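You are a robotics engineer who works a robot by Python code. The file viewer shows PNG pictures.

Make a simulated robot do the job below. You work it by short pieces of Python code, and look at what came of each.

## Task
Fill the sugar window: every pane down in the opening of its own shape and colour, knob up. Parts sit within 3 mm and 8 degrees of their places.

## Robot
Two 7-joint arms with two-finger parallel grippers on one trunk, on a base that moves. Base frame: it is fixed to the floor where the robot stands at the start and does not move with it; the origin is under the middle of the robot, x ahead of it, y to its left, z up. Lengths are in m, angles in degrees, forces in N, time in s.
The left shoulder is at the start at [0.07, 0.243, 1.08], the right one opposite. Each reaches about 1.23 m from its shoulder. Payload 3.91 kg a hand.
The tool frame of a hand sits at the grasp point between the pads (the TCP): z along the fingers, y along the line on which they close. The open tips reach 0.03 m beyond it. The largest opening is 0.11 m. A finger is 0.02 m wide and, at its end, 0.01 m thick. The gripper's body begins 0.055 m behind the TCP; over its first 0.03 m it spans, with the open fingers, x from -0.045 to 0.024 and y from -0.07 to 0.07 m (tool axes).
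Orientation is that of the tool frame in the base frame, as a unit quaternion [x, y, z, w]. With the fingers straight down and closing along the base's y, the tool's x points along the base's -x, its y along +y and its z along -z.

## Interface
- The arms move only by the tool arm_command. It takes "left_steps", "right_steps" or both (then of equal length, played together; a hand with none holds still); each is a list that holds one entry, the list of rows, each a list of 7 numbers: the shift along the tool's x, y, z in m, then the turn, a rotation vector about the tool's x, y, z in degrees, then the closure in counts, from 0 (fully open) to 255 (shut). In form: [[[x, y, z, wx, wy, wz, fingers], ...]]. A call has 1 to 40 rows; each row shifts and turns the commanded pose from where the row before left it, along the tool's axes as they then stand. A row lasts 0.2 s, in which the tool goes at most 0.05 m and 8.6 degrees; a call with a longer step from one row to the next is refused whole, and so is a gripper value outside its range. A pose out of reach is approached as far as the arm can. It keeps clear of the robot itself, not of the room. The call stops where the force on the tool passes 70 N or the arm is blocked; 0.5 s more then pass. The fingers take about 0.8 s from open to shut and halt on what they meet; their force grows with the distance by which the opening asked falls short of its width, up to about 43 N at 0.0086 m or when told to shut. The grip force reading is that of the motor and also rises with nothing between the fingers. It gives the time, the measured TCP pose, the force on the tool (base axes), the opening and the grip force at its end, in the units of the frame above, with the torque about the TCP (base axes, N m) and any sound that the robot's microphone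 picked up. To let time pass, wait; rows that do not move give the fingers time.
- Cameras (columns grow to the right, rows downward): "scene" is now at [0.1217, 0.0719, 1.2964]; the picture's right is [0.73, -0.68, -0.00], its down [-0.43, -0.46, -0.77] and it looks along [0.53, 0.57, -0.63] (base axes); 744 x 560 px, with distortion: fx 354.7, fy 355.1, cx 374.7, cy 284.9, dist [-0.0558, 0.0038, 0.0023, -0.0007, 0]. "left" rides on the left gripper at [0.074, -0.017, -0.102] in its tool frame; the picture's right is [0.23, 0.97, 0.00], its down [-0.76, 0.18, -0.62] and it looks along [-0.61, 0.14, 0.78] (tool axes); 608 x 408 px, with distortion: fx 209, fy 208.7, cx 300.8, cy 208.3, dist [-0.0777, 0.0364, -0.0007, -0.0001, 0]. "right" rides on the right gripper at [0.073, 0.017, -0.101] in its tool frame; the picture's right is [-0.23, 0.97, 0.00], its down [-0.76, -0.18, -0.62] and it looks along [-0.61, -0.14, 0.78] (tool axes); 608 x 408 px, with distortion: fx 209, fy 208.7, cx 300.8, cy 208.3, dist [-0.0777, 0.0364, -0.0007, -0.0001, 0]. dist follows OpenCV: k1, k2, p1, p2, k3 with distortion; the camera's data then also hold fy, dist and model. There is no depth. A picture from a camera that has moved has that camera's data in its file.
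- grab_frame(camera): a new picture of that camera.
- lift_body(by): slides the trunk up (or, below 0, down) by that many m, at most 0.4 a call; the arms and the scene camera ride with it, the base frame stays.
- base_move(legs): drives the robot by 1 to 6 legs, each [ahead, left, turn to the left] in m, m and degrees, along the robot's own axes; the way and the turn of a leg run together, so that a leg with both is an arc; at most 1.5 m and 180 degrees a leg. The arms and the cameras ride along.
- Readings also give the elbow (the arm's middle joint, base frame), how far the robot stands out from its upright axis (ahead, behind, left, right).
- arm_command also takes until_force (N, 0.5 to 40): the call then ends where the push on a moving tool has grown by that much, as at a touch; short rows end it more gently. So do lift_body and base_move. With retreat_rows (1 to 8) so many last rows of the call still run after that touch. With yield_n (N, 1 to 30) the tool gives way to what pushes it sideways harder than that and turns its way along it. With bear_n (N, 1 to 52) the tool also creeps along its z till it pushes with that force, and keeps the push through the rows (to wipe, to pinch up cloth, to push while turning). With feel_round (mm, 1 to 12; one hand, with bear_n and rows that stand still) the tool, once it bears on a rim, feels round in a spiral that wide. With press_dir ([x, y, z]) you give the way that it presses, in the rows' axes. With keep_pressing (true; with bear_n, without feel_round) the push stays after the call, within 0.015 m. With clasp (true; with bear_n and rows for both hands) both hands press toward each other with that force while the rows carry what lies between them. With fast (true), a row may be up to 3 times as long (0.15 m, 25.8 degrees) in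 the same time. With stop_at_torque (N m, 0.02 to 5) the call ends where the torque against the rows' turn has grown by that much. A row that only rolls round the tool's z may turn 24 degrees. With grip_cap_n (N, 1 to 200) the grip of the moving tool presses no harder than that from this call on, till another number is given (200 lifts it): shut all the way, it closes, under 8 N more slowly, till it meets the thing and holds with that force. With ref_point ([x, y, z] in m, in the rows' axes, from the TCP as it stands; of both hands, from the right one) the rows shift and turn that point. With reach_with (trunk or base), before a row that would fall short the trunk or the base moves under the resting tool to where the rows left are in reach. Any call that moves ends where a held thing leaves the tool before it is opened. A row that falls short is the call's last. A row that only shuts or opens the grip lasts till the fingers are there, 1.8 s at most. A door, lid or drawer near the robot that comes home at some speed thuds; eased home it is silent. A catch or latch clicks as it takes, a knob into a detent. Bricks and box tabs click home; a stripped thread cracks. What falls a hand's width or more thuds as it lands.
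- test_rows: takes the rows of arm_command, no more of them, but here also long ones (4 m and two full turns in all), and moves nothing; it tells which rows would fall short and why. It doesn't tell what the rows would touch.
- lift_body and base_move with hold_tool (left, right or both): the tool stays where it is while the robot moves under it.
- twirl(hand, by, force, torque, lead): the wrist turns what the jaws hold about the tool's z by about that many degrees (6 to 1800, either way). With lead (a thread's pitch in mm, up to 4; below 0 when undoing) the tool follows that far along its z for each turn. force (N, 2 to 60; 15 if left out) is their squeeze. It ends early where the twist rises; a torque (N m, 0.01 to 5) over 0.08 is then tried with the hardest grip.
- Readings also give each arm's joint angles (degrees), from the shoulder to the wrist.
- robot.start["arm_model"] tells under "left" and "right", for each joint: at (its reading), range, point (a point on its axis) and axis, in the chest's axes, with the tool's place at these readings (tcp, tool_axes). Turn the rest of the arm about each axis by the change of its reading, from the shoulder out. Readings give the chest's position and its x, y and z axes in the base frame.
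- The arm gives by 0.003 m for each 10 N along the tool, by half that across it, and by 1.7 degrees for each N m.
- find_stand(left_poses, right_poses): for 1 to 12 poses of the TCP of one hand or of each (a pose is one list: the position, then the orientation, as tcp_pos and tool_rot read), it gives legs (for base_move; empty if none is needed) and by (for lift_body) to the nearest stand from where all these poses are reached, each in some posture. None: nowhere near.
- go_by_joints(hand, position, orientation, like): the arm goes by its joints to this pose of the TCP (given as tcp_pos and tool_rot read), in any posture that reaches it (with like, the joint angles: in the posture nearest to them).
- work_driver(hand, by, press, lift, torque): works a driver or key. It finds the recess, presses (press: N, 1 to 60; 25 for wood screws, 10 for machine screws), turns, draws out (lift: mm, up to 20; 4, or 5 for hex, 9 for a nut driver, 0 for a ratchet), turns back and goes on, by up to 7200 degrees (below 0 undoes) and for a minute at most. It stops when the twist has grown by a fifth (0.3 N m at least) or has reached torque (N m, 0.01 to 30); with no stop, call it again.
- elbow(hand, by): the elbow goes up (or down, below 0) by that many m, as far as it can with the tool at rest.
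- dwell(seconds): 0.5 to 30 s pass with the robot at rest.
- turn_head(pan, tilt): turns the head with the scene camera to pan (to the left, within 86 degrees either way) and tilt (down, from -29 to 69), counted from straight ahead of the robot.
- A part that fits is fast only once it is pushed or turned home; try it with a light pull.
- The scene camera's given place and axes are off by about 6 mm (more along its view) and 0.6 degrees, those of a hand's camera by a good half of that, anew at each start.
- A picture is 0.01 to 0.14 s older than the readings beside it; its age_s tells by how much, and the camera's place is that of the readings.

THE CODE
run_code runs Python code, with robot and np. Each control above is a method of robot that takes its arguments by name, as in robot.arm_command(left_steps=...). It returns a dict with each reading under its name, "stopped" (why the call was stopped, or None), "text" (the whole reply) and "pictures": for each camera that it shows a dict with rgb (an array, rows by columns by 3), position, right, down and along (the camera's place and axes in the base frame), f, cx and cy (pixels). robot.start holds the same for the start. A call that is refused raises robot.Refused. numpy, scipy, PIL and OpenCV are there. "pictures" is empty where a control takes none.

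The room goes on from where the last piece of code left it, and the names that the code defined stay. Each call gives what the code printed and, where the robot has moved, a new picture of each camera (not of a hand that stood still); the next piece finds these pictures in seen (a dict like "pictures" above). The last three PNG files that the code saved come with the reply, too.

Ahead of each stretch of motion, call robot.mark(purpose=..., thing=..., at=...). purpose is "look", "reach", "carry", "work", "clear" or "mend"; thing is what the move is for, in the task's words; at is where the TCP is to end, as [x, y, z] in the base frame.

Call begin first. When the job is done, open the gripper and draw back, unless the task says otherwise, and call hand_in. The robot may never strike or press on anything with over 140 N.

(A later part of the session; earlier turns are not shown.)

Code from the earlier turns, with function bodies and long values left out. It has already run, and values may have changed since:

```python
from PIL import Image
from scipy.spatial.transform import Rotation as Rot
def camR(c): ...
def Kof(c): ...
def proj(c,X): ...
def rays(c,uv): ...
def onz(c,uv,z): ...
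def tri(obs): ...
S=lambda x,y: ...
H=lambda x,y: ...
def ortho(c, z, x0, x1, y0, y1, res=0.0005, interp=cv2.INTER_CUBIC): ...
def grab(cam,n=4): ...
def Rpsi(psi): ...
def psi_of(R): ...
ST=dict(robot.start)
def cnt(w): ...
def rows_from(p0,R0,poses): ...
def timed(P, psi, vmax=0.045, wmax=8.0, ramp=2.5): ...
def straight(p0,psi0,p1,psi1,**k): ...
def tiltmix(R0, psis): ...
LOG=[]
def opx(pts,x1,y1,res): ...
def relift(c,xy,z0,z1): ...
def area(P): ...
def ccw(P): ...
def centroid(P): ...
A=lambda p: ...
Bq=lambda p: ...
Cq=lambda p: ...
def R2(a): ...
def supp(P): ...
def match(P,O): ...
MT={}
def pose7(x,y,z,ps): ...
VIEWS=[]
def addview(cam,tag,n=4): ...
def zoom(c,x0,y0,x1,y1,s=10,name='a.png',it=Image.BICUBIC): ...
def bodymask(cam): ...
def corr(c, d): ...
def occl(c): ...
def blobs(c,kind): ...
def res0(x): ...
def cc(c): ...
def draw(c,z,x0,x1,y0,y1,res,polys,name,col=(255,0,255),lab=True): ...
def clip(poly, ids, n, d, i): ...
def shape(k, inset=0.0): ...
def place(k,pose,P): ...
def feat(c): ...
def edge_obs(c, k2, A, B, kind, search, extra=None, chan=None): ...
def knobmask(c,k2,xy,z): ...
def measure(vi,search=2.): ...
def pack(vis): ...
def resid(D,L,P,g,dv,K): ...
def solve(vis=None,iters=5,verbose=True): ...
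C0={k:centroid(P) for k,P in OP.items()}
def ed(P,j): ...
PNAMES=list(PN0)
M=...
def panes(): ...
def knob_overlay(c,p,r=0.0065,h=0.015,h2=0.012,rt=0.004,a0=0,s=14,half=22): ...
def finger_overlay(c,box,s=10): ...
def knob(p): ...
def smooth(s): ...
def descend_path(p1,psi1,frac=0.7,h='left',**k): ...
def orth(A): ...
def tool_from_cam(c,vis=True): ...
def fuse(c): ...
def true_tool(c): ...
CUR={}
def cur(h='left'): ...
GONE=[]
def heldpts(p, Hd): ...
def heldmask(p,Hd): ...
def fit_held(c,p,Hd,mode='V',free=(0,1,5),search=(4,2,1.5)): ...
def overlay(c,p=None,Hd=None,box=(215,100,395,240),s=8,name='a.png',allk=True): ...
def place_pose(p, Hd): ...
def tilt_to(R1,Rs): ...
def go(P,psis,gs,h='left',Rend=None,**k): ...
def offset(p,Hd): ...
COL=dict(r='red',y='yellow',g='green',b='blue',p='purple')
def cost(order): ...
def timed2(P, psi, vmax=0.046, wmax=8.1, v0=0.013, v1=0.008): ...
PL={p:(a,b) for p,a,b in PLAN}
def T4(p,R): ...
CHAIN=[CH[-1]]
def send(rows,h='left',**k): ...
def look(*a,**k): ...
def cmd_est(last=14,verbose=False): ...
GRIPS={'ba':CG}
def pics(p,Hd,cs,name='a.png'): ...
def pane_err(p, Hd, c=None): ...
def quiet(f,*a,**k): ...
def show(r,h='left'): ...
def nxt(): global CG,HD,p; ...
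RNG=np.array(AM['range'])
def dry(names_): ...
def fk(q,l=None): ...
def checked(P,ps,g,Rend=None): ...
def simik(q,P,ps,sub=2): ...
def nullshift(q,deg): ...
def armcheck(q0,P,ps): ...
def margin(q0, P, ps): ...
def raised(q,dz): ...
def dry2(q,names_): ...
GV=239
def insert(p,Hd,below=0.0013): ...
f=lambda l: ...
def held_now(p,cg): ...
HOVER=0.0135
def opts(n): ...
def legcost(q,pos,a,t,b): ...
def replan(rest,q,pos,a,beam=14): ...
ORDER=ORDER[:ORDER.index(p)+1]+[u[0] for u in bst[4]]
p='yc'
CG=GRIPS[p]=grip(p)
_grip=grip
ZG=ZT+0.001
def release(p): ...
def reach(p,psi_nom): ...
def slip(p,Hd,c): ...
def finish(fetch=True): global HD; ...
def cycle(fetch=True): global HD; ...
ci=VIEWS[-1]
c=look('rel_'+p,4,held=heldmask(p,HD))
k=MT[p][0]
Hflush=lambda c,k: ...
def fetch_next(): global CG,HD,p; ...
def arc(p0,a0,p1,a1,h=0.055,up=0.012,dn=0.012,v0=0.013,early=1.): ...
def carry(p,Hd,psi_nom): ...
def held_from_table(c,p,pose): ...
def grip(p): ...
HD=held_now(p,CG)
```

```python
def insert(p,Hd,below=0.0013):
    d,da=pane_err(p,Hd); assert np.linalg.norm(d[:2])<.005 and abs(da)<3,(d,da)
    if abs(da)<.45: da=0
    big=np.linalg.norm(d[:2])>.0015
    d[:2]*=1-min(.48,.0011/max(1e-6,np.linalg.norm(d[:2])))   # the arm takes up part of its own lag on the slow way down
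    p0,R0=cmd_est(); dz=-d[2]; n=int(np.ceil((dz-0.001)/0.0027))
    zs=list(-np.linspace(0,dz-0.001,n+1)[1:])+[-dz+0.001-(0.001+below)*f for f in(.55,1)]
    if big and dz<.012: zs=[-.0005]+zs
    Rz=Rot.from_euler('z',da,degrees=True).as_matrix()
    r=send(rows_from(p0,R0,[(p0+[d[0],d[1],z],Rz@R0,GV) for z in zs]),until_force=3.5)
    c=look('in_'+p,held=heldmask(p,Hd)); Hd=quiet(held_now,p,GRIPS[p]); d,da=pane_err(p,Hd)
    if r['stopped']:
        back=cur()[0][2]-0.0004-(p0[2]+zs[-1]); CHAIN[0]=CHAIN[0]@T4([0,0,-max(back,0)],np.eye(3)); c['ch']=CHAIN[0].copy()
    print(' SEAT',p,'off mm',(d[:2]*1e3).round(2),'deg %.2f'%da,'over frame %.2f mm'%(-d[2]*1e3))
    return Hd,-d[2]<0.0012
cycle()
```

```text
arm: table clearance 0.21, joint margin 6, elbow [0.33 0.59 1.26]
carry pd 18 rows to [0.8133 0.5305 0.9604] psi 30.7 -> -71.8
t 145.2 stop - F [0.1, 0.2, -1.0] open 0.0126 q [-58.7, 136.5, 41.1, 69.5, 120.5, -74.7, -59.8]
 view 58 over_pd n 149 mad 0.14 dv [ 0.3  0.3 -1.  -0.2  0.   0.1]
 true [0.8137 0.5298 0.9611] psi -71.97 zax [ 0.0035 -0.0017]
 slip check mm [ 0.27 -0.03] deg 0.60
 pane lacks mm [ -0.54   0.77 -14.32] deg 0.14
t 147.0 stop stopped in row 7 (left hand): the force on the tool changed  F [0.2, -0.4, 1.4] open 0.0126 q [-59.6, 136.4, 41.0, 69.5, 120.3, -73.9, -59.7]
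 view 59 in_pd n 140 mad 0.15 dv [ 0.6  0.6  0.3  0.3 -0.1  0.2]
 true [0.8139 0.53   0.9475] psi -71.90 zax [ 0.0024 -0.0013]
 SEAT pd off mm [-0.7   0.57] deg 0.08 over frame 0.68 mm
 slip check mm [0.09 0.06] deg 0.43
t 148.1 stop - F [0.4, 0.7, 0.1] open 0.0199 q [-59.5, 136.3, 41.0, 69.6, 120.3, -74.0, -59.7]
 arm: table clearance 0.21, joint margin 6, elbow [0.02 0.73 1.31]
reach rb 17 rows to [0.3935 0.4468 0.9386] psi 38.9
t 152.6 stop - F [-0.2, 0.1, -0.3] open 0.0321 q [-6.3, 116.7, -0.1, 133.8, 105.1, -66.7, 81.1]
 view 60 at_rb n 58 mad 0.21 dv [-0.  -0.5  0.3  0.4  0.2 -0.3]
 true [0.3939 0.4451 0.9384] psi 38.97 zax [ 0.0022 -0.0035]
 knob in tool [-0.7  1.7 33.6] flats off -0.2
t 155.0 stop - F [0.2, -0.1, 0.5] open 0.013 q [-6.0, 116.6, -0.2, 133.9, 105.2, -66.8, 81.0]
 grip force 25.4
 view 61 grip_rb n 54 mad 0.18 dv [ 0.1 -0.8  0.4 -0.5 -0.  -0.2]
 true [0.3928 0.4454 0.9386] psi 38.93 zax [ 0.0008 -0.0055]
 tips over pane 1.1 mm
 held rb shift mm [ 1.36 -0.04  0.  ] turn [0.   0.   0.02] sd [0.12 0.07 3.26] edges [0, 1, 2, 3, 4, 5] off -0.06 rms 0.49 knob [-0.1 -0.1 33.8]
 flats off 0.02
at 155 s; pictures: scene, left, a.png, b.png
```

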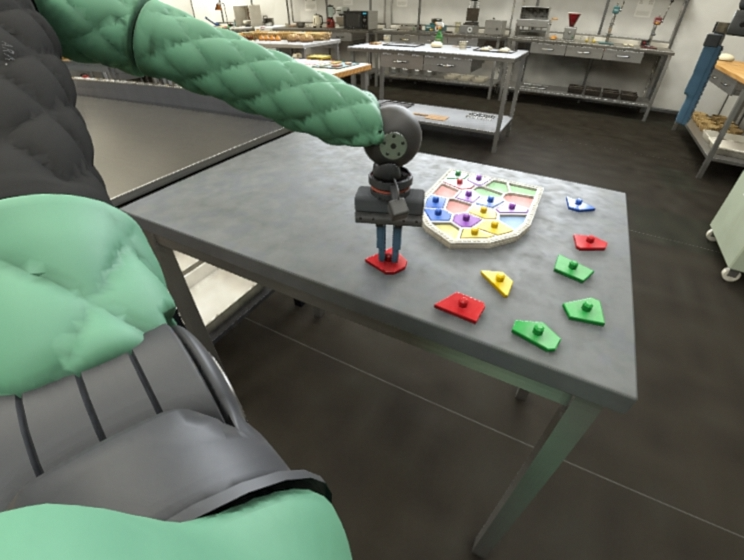

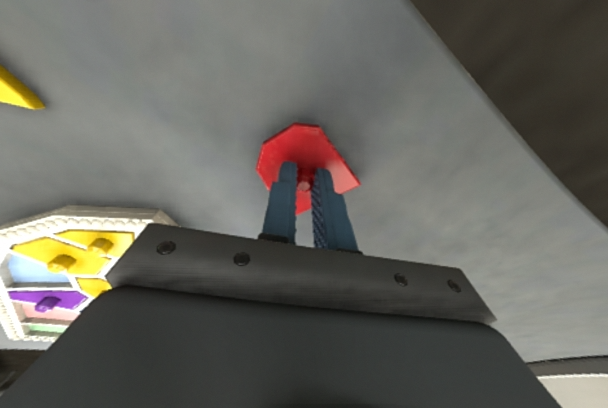

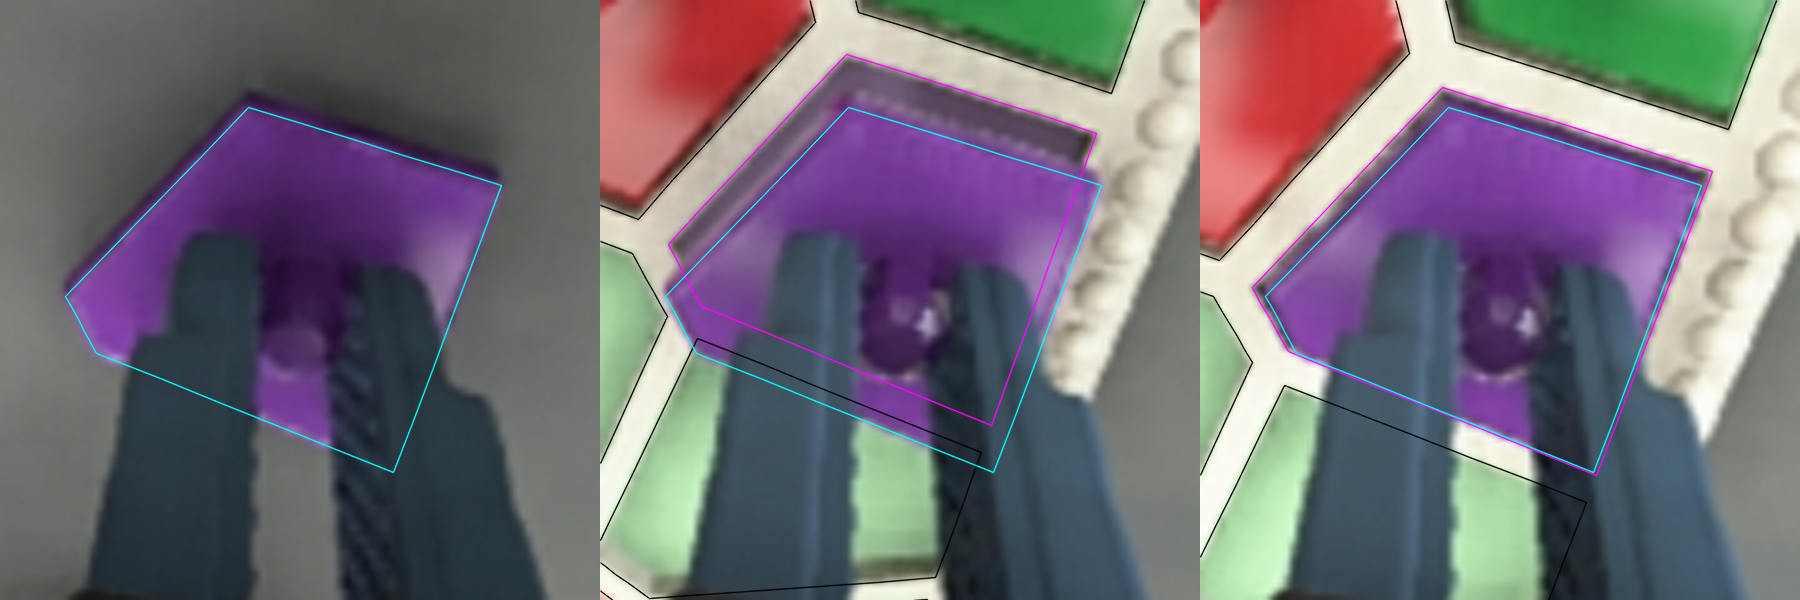

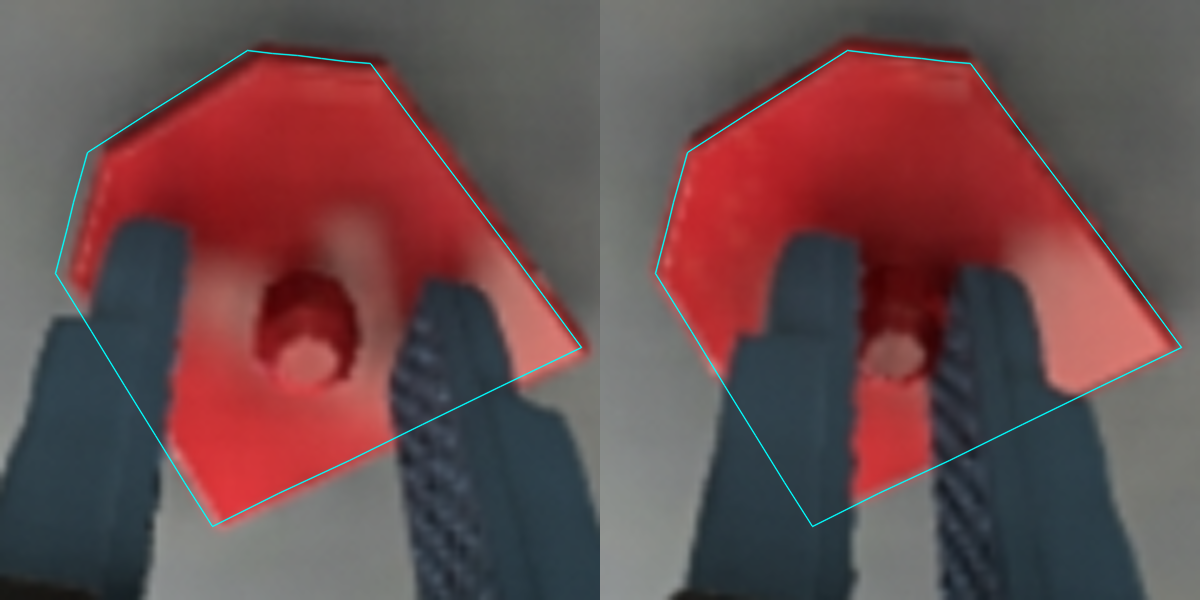

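```python
import inspect
def insert(p,Hd,below=0.0013):
    d,da=pane_err(p,Hd); assert np.linalg.norm(d[:2])<.005 and abs(da)<3,(d,da)
    if abs(da)<.45: da=0
    big=np.linalg.norm(d[:2])>.0015
    d[:2]*=1-min(.37,.0009/max(1e-6,np.linalg.norm(d[:2])))   # the arm takes up part of its own lag on the slow way down
    p0,R0=cmd_est(); dz=-d[2]; n=int(np.ceil((dz-0.001)/0.0027))
    zs=list(-np.linspace(0,dz-0.001,n+1)[1:])+[-dz+0.001-(0.001+below)*f for f in(.55,1)]
    if big and dz<.012: zs=[-.0005]+zs
    Rz=Rot.from_euler('z',da,degrees=True).as_matrix()
    r=send(rows_from(p0,R0,[(p0+[d[0],d[1],z],Rz@R0,GV) for z in zs]),until_force=3.5)
    c=look('in_'+p,held=heldmask(p,Hd)); Hd=quiet(held_now,p,GRIPS[p]); d,da=pane_err(p,Hd)
    if r['stopped']:
        back=cur()[0][2]-0.0004-(p0[2]+zs[-1]); CHAIN[0]=CHAIN[0]@T4([0,0,-max(back,0)],np.eye(3)); c['ch']=CHAIN[0].copy()
    print(' SEAT',p,'off mm',(d[:2]*1e3).round(2),'deg %.2f'%da,'over frame %.2f mm'%(-d[2]*1e3))
    return Hd,-d[2]<0.0012
cycle(fetch=False)
```

```text
arm: table clearance 0.21, joint margin 7, elbow [0.34 0.57 1.28]
carry rb 25 rows to [0.7912 0.4007 0.9597] psi 38.9 -> -116.8
t 160.5 stop - F [0.1, -0.1, -0.8] open 0.013 q [-57.4, 139.5, 43.8, 80.3, 118.6, -72.5, -91.3]
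 view 62 over_rb n 173 mad 0.17 dv [-0.7 -0.4  0.6 -0.   0.7  0.5]
 true [0.7911 0.4007 0.96  ] psi -116.67 zax [-0.0001  0.0007]
 slip check mm [0.25 0.02] deg -0.40
 pane lacks mm [  0.17   0.11 -13.81] deg -0.12
t 162.4 stop stopped in row 7 (left hand): the force on the tool changed  F [-0.4, -0.1, 0.1] open 0.013 q [-58.2, 139.5, 43.6, 80.5, 118.3, -71.6, -91.1]
 view 63 in_rb n 157 mad 0.15 dv [-0.3  0.1  0.8 -0.9  0.2 -0.3]
 true [0.7908 0.4006 0.9467] psi -116.61 zax [-0.0011 -0.0006]
 SEAT rb off mm [0.48 0.25] deg -0.18 over frame 0.54 mm
 slip check mm [-0.14 -0.03] deg -0.52
at 162 s; pictures: scene, left, a.png
```

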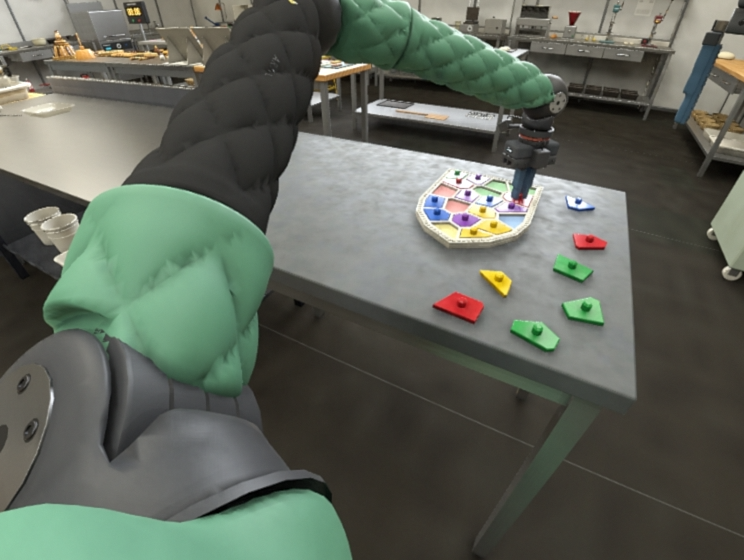

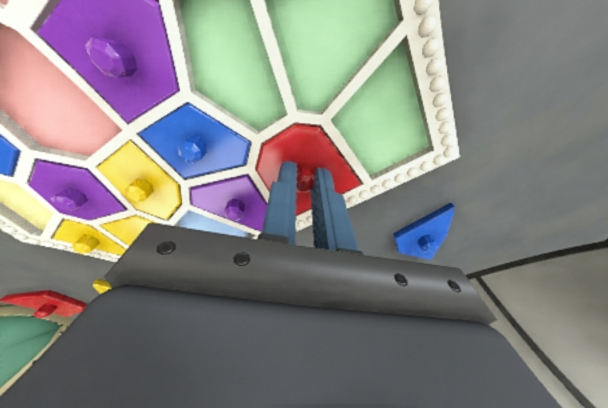

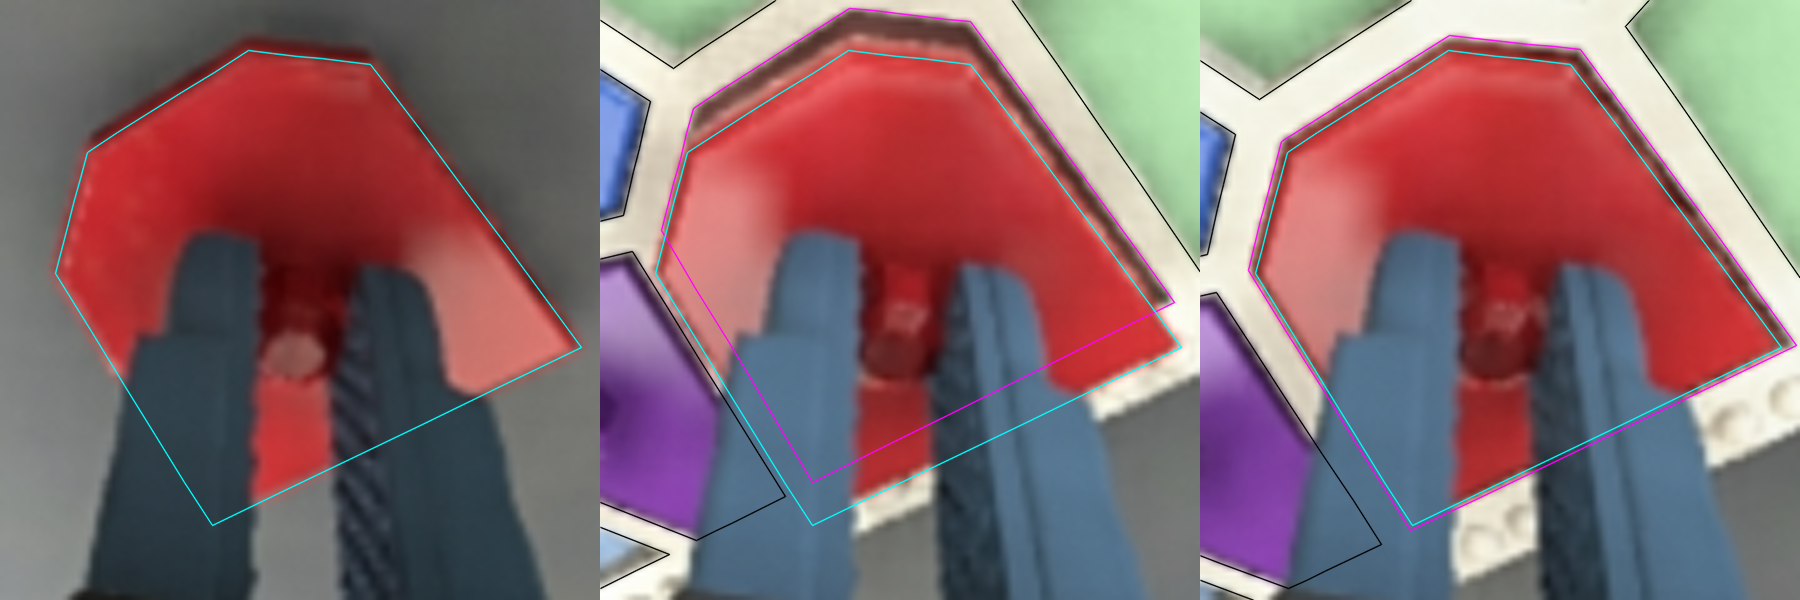

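```python
rest=[n for n in PNAMES if n not in GONE]; print(rest)
KN={n:knob(n) for n in PNAMES}; TH={n:M['P'][i,2] for i,n in enumerate(PNAMES)}; OPT={n:opts(n) for n in PNAMES}
CUR['left']=cmd_est(); p0,R0=cur()
for n in('bd','rd'):
    for pk,pl in OPT[n][:4]:
        P,ps=arc(p0,psi_of(R0),np.r_[KN[n],.9385],pk); print(n,round(pk),robot.test_rows(left_steps=[rows_from(p0,R0,list(zip(P,tiltmix(R0,ps),[200]*len(P))))])['text'][:330])
def bestmargin(t,psi,shift):
    # best joint margin over the elbow's places (present branch), with the chest shifted
    tt=np.array(t)-shift; q=np.array(ST['left_joint angles']); global RNG
    keep=RNG; RNG=keep+[-60,60]; q=simik(q,*straight(fk(q)[0],psi_of(fk(q)[1]),tt,psi),4)[-1][0]; RNG=keep; best=(-99,)
    for sg in(1,-1):
        u=q.copy()
        for i in range(25):
            m=np.minimum(u-RNG[:,0],RNG[:,1]-u).min()
            if m>best[0]: best=(round(m,1),u.round(0),round(fk(u)[2][3][2]+shift[2],2))
            u=nullshift(u,sg*1.5)
    return best
for sh in([0,0,0],[0,0,-.1],[0,0,-.2],[0,0,.1],[.06,0,0],[.1,0,0],[0,-.1,0],[.05,-.1,0]):
    print(sh,[(n,)+bestmargin(np.r_[KN[n],.9385],-45,np.array(sh))[::2] for n in('bd','rd','gd','gc','gb','rc')],[(k,bestmargin(np.r_[C0[k],.947],0,np.array(sh))[0]) for k in('G3','G2')])
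```

```text
['yd', 'rc', 'gb', 'gc', 'gd', 'rd', 'bd']
bd -90 left hand would fall short: row 4, 5, 6 (row 4: joint 1, 2 at its end (1 is at the shoulder); short by 0.02 m and 3.0 degrees; another posture of the arm reaches the last pose; with reach_with the robot looks for a place from which the rows are in reach)
bd -45 left hand would fall short: row 8, 9, 10, 11 (row 8: joint 1, 2 at its end (1 is at the shoulder); short by 0.018 m and 8.0 degrees; another posture of the arm reaches the last pose; with reach_with the robot looks for a place from which the rows are in reach)
bd 0 left hand would fall short: row 11, 12, 13, 14, 15, 16 (row 11: joint 1, 2 at its end (1 is at the shoulder); short by 0.009 m and 6.0 degrees; another posture of the arm reaches the last pose; with reach_with the robot looks for a place from which the rows are in reach)
bd 45 left hand would fall short: row 15, 16, 17, 18, 19, 20, 21, 22 (row 15: joint 1, 2 at its end (1 is at the shoulder); short by 0.007 m and 6.0 degrees; another posture of the arm reaches the last pose; with reach_with the robot looks for a place from which the rows are in reach)
rd -54 every row is in reach
rd -9 every row is in reach
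rd 36 every row is in reach
rd 81 every row is in reach
[0, 0, 0] [('bd', np.float64(-5.2), np.float64(1.22)), ('rd', np.float64(2.2), np.float64(1.27)), ('gd', np.float64(7.9), np.float64(1.29)), ('gc', np.float64(5.6), np.float64(1.32)), ('gb', np.float64(9.9), np.float64(1.35)), ('rc', np.float64(5.5), np.float64(1.26))] [('G3', np.float64(2.4)), ('G2', np.float64(5.9))]
[0, 0, -0.1] [('bd', np.float64(-4.5), np.float64(1.14)), ('rd', np.float64(2.8), np.float64(1.2)), ('gd', np.float64(8.5), np.float64(1.23)), ('gc', np.float64(6.7), np.float64(1.26)), ('gb', np.float64(12.3), np.float64(1.26)), ('rc', np.float64(8.1), np.float64(1.19))] [('G3', np.float64(4.0)), ('G2', np.float64(7.9))]
[0, 0, -0.2] [('bd', np.float64(-6.9), np.float64(1.08)), ('rd', np.float64(1.7), np.float64(1.14)), ('gd', np.float64(7.8), np.float64(1.16)), ('gc', np.float64(6.7), np.float64(1.19)), ('gb', np.float64(14.0), np.float64(1.19)), ('rc', np.float64(13.2), np.float64(1.23))] [('G3', np.float64(1.9)), ('G2', np.float64(6.9))]
[0, 0, 0.1] [('bd', np.float64(-7.9), np.float64(1.3)), ('rd', np.float64(-0.6), np.float64(1.35)), ('gd', np.float64(4.6), np.float64(1.37)), ('gc', np.float64(3.6), np.float64(1.38)), ('gb', np.float64(8.8), np.float64(1.39)), ('rc', np.float64(5.6), np.float64(1.33))] [('G3', np.float64(-0.8)), ('G2', np.float64(2.5))]
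[0.06, 0, 0] [('bd', np.float64(-0.2), np.float64(1.25)), ('rd', np.float64(5.6), np.float64(1.28)), ('gd', np.float64(10.9), np.float64(1.3)), ('gc', np.float64(7.3), np.float64(1.33)), ('gb', np.float64(2.7), np.float64(1.44)), ('rc', np.float64(-1.6), np.float64(1.38))] [('G3', np.float64(7.6)), ('G2', np.float64(11.4))]
[0.1, 0, 0] [('bd', np.float64(2.7), np.float64(1.27)), ('rd', np.float64(7.8), np.float64(1.29)), ('gd', np.float64(12.7), np.float64(1.3)), ('gc', np.float64(8.2), np.float64(1.34)), ('gb', np.float64(-2.0), np.float64(1.33)), ('rc', np.float64(-6.3), np.float64(1.24))] [('G3', np.float64(10.9)), ('G2', np.float64(14.8))]
[0, -0.1, 0] [('bd', np.float64(-2.5), np.float64(1.23)), ('rd', np.float64(7.0), np.float64(1.29)), ('gd', np.float64(14.0), np.float64(1.3)), ('gc', np.float64(15.1), np.float64(1.31)), ('gb', np.float64(9.3), np.float64(1.4)), ('rc', np.float64(7.9), np.float64(1.31))] [('G3', np.float64(3.7)), ('G2', np.float64(6.9))]
[0.05, -0.1, 0] [('bd', np.float64(2.2), np.float64(1.26)), ('rd', np.float64(10.4), np.float64(1.29)), ('gd', np.float64(17.2), np.float64(1.3)), ('gc', np.float64(16.0), np.float64(1.32)), ('gb', np.float64(3.2), np.float64(1.4)), ('rc', np.float64(2.2), np.float64(1.26))] [('G3', np.float64(8.7)), ('G2', np.float64(12.0))]
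at 162 s; pictures: scene
```

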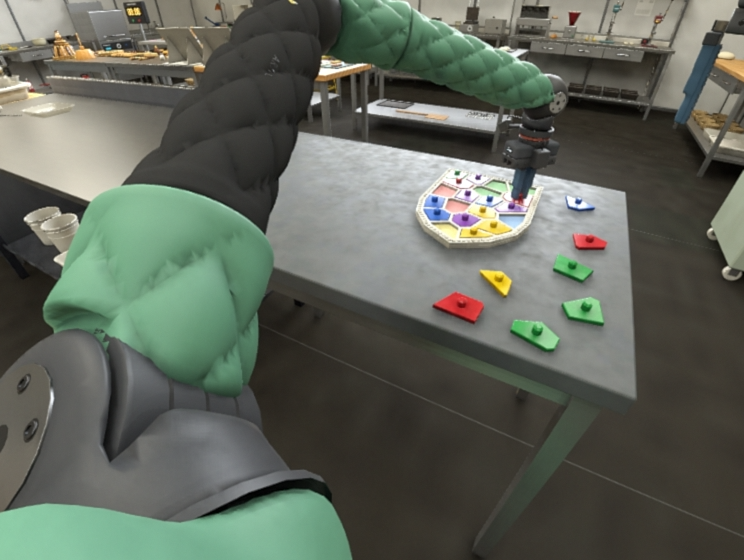

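```python
bx,by,bh=ST['robot x, y, heading']; B0=np.array([bx,by,0.])
def bestmargin2(t,psi,dth,dx,dy=0):
    Rz=Rot.from_euler('z',dth,degrees=True).as_matrix(); tt=B0+Rz.T@(np.array(t)-B0-[dx,dy,0])
    return bestmargin(tt,psi-dth,np.zeros(3))[0]
for dth,dx in((-12,0),(-15,0),(-18,0),(-18,-.03),(-22,-.03),(-25,-.05)):
    Rz=Rot.from_euler('z',dth,degrees=True).as_matrix(); rh=B0+[dx,0,0]+Rz@(np.array(ST['right_tcp_pos'])-B0)
    print(dth,dx,'right hand',rh.round(2),{n:float(bestmargin2(np.r_[KN[n],.9385],-45,dth,dx)) for n in rest},{k:float(bestmargin2(np.r_[C0[k],.947],0,dth,dx)) for k in('G3','G2','G4','R3')})
rcm=cc(VIEWS[2]); print('leg of the other table',onz(rcm,[(126,148)],0.0),'top',onz(rcm,[(0,218),(140,295)],0.9))
print(ST['stands out'],ST['right_elbow'])
g=grab('right',2); Image.fromarray(g['rgb']).resize((1216,816),Image.LANCZOS).save('a.png')
```

```text
-12 0 right hand [ 0.52 -0.07  1.22] {'yd': 12.0, 'rc': 0.1, 'gb': 3.8, 'gc': 17.1, 'gd': 20.6, 'rd': 14.6, 'bd': 7.2} {'G3': 15.2, 'G2': 19.6, 'G4': 25.3, 'R3': 37.6}
-15 0 right hand [ 0.52 -0.1   1.22] {'yd': 10.7, 'rc': -1.1, 'gb': 2.3, 'gc': 15.6, 'gd': 24.4, 'rd': 18.1, 'bd': 10.4} {'G3': 19.0, 'G2': 23.7, 'G4': 30.0, 'R3': 38.2}
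-18 0 right hand [ 0.51 -0.13  1.22] {'yd': 9.5, 'rc': -2.2, 'gb': 0.9, 'gc': 14.1, 'gd': 25.7, 'rd': 21.7, 'bd': 13.7} {'G3': 22.9, 'G2': 28.3, 'G4': 35.7, 'R3': 38.5}
-18 -0.03 right hand [ 0.48 -0.13  1.22] {'yd': 13.2, 'rc': 1.3, 'gb': 4.5, 'gc': 17.8, 'gd': 26.5, 'rd': 19.6, 'bd': 10.7} {'G3': 19.5, 'G2': 24.3, 'G4': 31.2, 'R3': 38.3}
-22 -0.03 right hand [ 0.47 -0.17  1.22] {'yd': 11.6, 'rc': -0.1, 'gb': 2.7, 'gc': 15.9, 'gd': 27.9, 'rd': 24.6, 'bd': 15.4} {'G3': 25.1, 'G2': 31.1, 'G4': 37.8, 'R3': 38.4}
-25 -0.05 right hand [ 0.44 -0.21  1.22] {'yd': 13.0, 'rc': 1.3, 'gb': 3.9, 'gc': 17.1, 'gd': 29.3, 'rd': 27.4, 'bd': 16.8} {'G3': 27.2, 'G2': 33.7, 'G4': 38.0, 'R3': 38.3}
leg of the other table [[ 0.8152 -1.1996  0.    ]] top [[ 0.7445 -0.8084  0.9   ]
 [ 1.2027 -0.7599  0.9   ]]
[0.969, 0.27, 0.676, 0.463] [0.4652, -0.3817, 1.1994]
at 162 s; pictures: a.png
```

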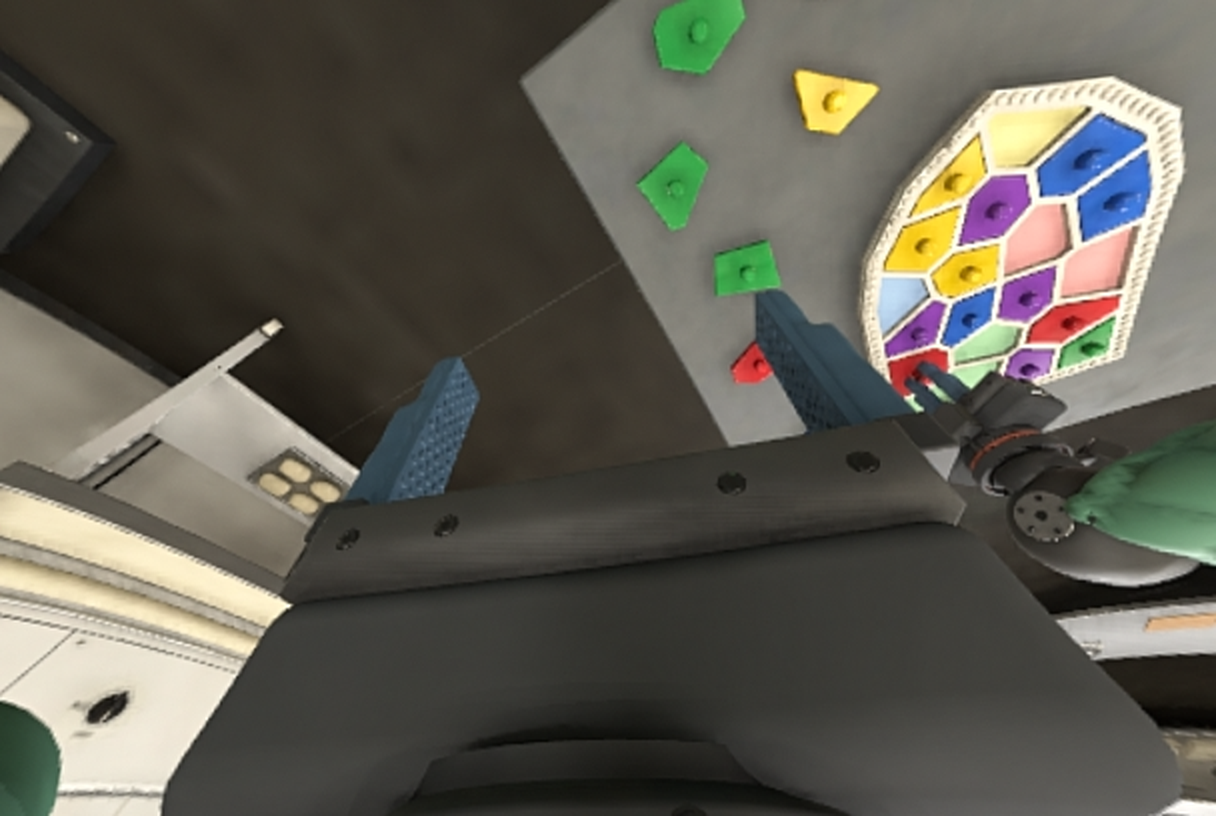

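```python
ORDER=ORDER[:ORDER.index(p)+1]+['yd','rc']; PL['yd']=(-81,-72); PL['rc']=(-30,-117)
dry2(ST['left_joint angles'],['yd','rc'])
nxt()
```

```text
yd0 m20 q2 133-140 | yd1 m20 q2 123-133 | rc0 m20 q2 123-133 | rc1 m20 q2 123-132
t 163.1 stop - F [0.1, 0.7, 1.6] open 0.0201 q [-58.3, 139.5, 43.7, 80.3, 118.4, -71.7, -91.2]
 arm: table clearance 0.21, joint margin 7, elbow [0.22 0.62 1.36]
reach yd 11 rows to [0.4916 0.2717 0.9385] psi -80.8
t 165.8 stop - F [0.6, 0.1, -0.1] open 0.032 q [-37.6, 133.6, 32.6, 127.2, 110.3, -60.4, -23.0]
 view 64 at_yd n 52 mad 0.20 dv [-0.3 -0.5  0.5 -1.6 -0.1 -0.5]
 true [0.4908 0.2712 0.9387] psi -80.78 zax [-0.0021  0.0013]
 knob in tool [ 0.2  0.9 33.9] flats off -0.1
t 166.3 stop - F [0.0, -0.1, -0.4] open 0.013 q [-37.6, 133.5, 32.6, 127.2, 110.3, -60.4, -23.0]
 grip force 29.6
 view 65 grip_yd n 42 mad 0.11 dv [-0.1 -0.6  0.7 -0.4 -0.1  0.1]
 true [0.4912 0.2713 0.9382] psi -80.77 zax [-0.0023  0.0006]
 tips over pane 0.8 mm
 held yd shift mm [-0.06  0.05  0.  ] turn [0.   0.   0.16] sd [0.14 0.07 4.  ] edges [0, 1, 2, 4, 5] off 0.15 rms 0.09 knob [ 0.2 -0.  33.5]
 flats off 0.16
at 166 s; pictures: scene, left, b.png
```

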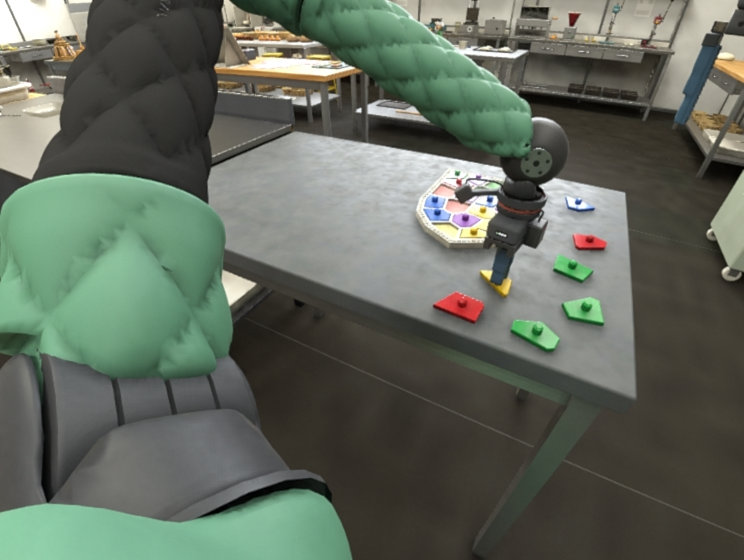

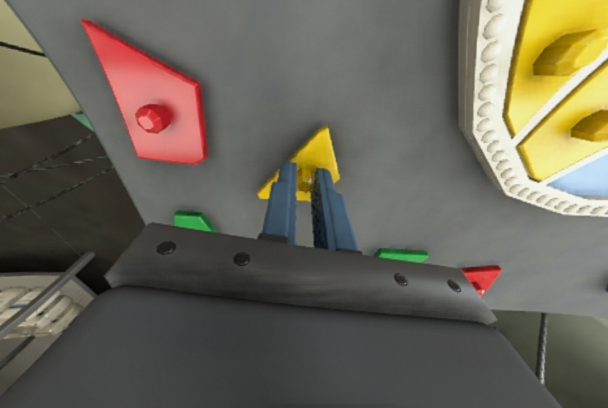

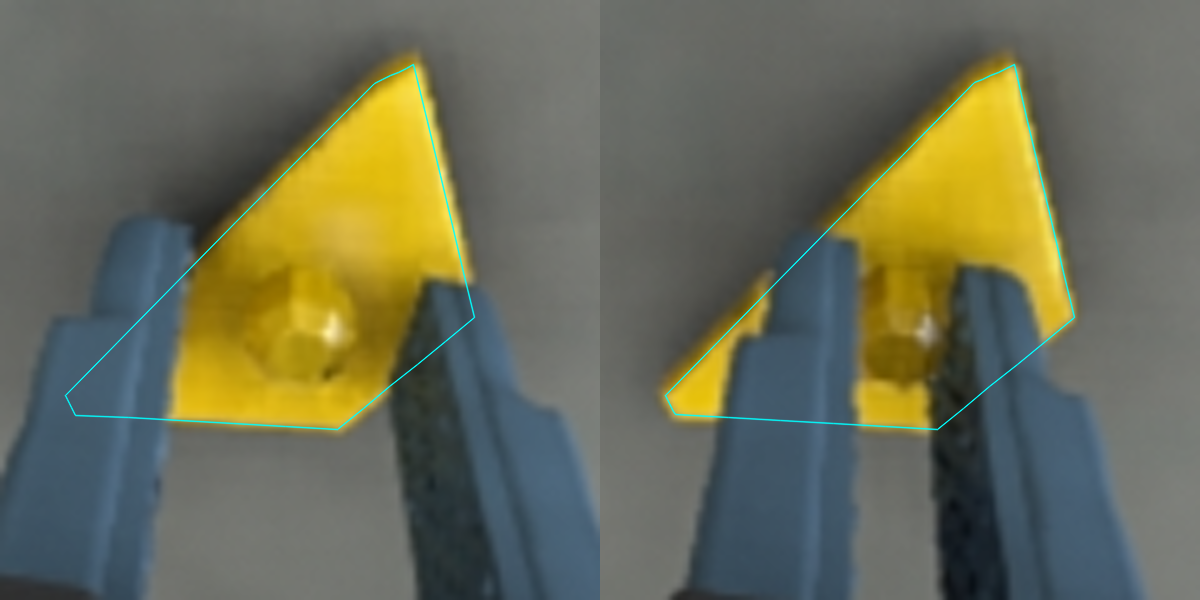

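```python
print(p, ORDER[-3:], PL['yd'], PL['rc'])
cycle()
```

```text
yd ['rb', 'yd', 'rc'] (-81, -72) (-30, -117)
 arm: table clearance 0.21, joint margin 14, elbow [0.16 0.68 1.32]
carry yd 9 rows to [0.5549 0.4328 0.9593] psi -80.8 -> -71.6
t 168.5 stop - F [0.8, -0.5, -0.8] open 0.013 q [-32.9, 123.0, 25.9, 114.7, 110.9, -68.9, -34.3]
 view 66 over_yd n 172 mad 0.14 dv [ 0.4 -0.1  0.5 -0.1 -1.  -0.6]
 true [0.5556 0.4334 0.96  ] psi -71.66 zax [-0.0005 -0.0024]
 slip check mm [0.07 0.02] deg 0.07
 pane lacks mm [ -0.79  -0.45 -14.24] deg 0.04
t 170.5 stop stopped in row 7 (left hand): the force on the tool changed  F [0.1, 0.1, 0.6] open 0.013 q [-33.9, 123.0, 25.6, 115.0, 110.0, -67.6, -33.9]
 view 67 in_yd n 167 mad 0.18 dv [-0.1  0.1  0.1 -0.  -0.1  0.4]
 true [0.5547 0.4327 0.946 ] psi -71.69 zax [ 0.0011 -0.0027]
 SEAT yd off mm [0.06 0.2 ] deg 0.07 over frame 0.19 mm
 slip check mm [-0.34  0.36] deg 0.11
t 171.3 stop - F [-0.4, 1.0, -1.4] open 0.02 q [-33.9, 123.0, 25.6, 115.0, 110.1, -67.6, -33.9]
 arm: table clearance 0.21, joint margin 6, elbow [0.16 0.63 1.4 ]
reach rc 10 rows to [0.3921 0.2777 0.9385] psi -30.3
t 173.8 stop - F [0.1, 0.6, 0.3] open 0.0319 q [-26.2, 133.2, 22.8, 139.3, 109.6, -55.7, 31.4]
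 view 68 at_rc n 54 mad 0.25 dv [ 0.4 -0.3  0.4 -0.1 -0.9  0.1]
 true [0.391  0.2786 0.9416] psi -30.53 zax [-0.0026  0.0032]
 knob in tool [-1.6 -0.3 36.9] flats off 0.1
t 175.0 stop - F [0.5, -0.4, -0.1] open 0.013 q [-26.6, 133.1, 22.7, 139.2, 109.4, -55.3, 31.6]
 grip force 25.7
 view 69 grip_rc n 45 mad 0.23 dv [-0.   0.   0.4 -0.5 -0.3  1.6]
 true [0.392  0.2793 0.9381] psi -30.30 zax [-0.0033 -0.0014]
 tips over pane 0.7 mm
 held rc shift mm [-0.25 -0.01  0.  ] turn [ 0.    0.   -0.02] sd [0.15 0.07 2.81] edges [0, 1, 2, 4] off 0.11 rms 0.49 knob [-1.3 -0.1 33.4]
 flats off -0.02
at 175 s; pictures: scene, left, a.png, b.png
```

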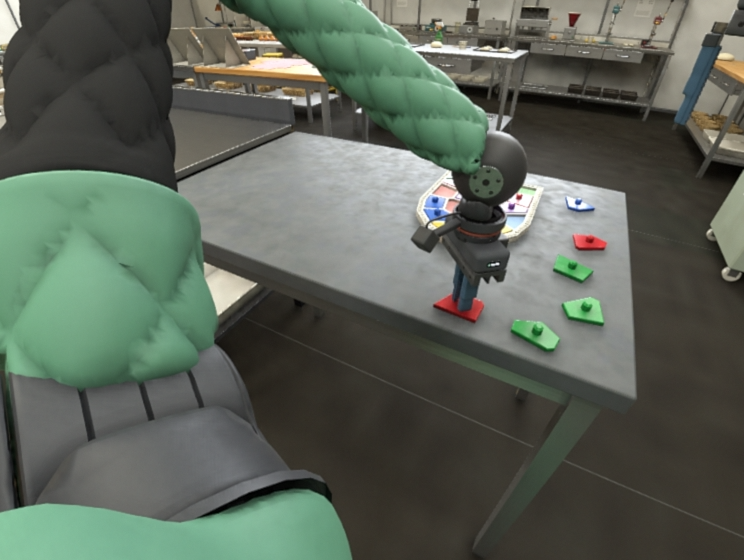

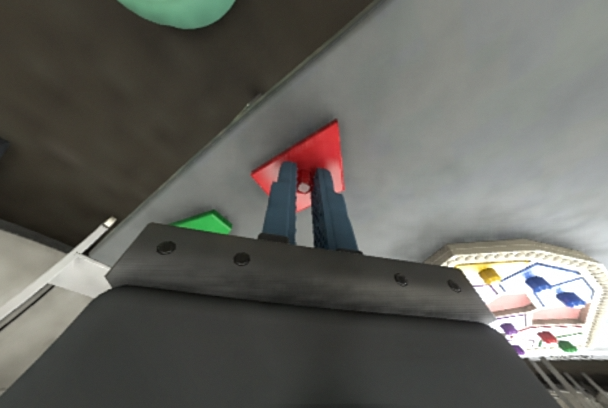

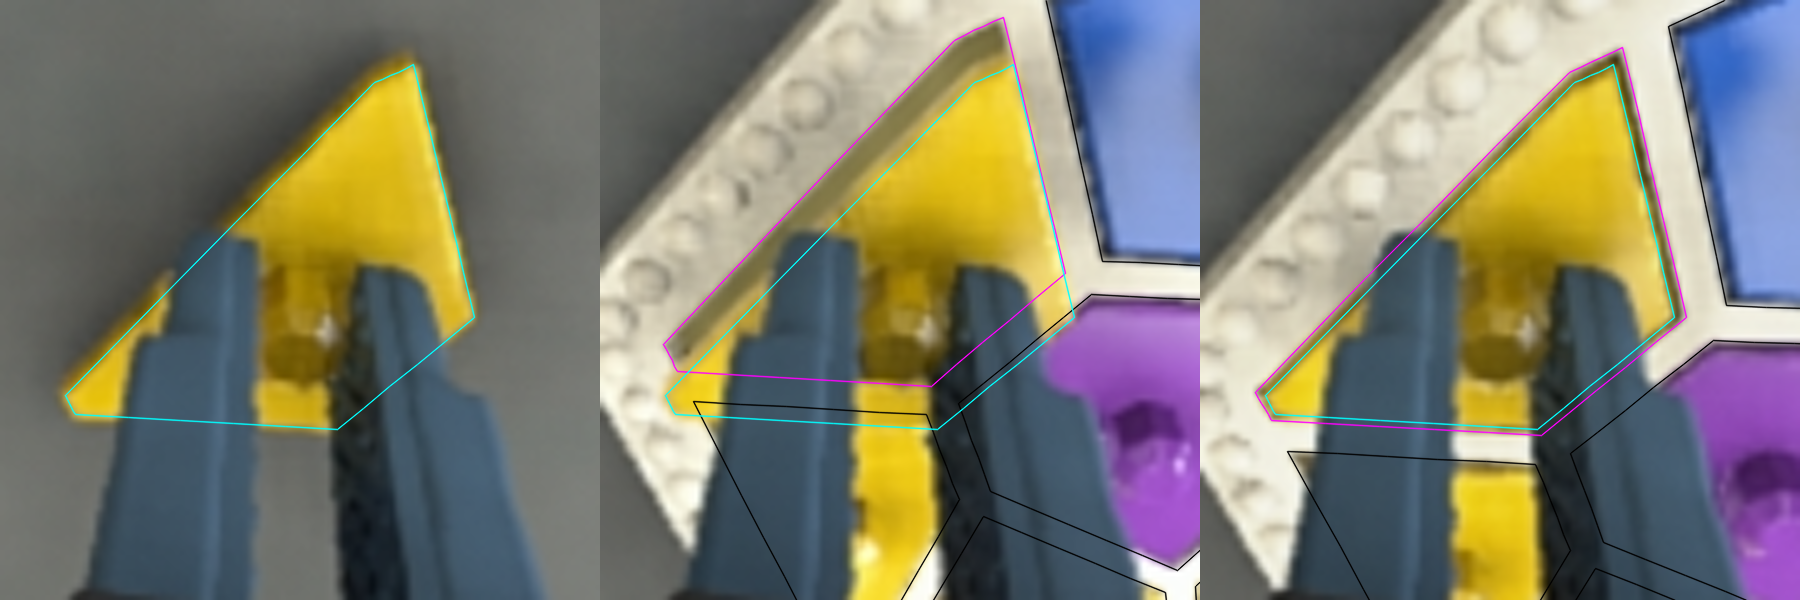

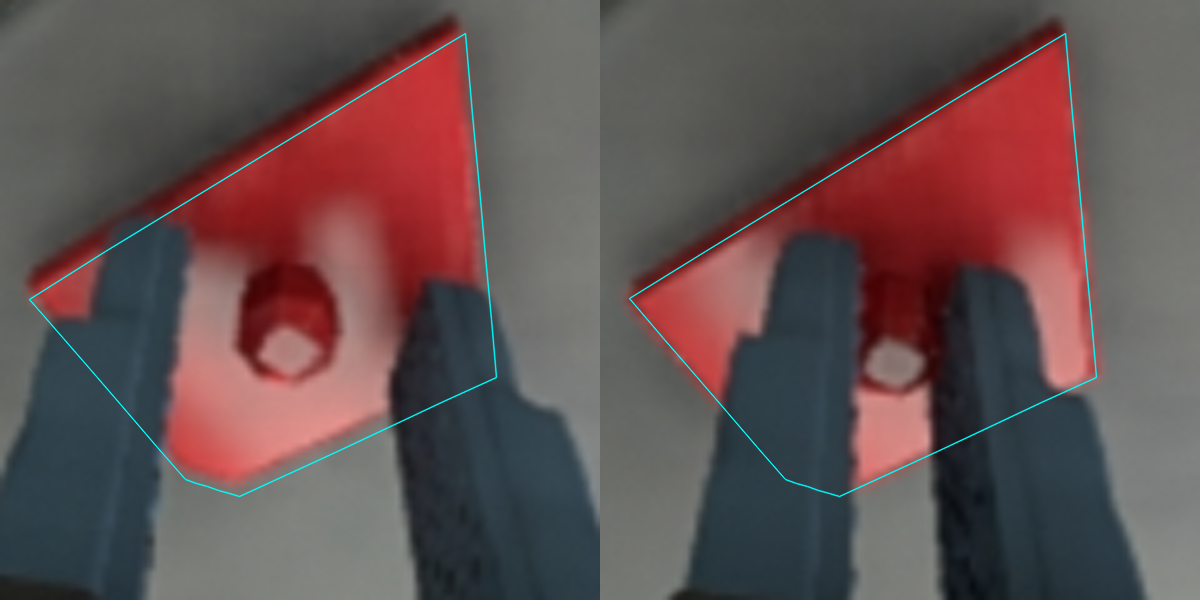

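```python
cycle(fetch=False)
```

```text
arm: table clearance 0.21, joint margin 6, elbow [0.23 0.67 1.28]
carry rc 16 rows to [0.6965 0.5488 0.9592] psi -30.3 -> -116.8
t 178.6 stop - F [-0.7, -0.2, 0.2] open 0.013 q [-47.3, 125.4, 34.8, 88.9, 113.8, -73.3, -97.6]
 view 70 over_rc n 98 mad 0.10 dv [-0.2 -0.6  0.1 -0.4 -1.   0. ]
 true [0.6957 0.5504 0.9583] psi -116.91 zax [-0.0011  0.0046]
 slip check mm [ 0.14 -0.09] deg 0.23
 pane lacks mm [  0.78  -1.69 -12.63] deg 0.09
t 180.2 stop - F [0.3, -0.4, -0.5] open 0.013 q [-48.2, 125.5, 34.7, 89.1, 113.6, -72.3, -97.3]
 view 71 in_rc n 92 mad 0.09 dv [-0.4  0.7 -0.1 -0.9 -0.6 -0.4]
 true [0.6966 0.548  0.9461] psi -116.86 zax [-0.0019  0.0037]
 SEAT rc off mm [0.01 0.76] deg 0.03 over frame 0.38 mm
 slip check mm [-0.51  0.07] deg 0.43
at 180 s; pictures: scene, left, a.png
```

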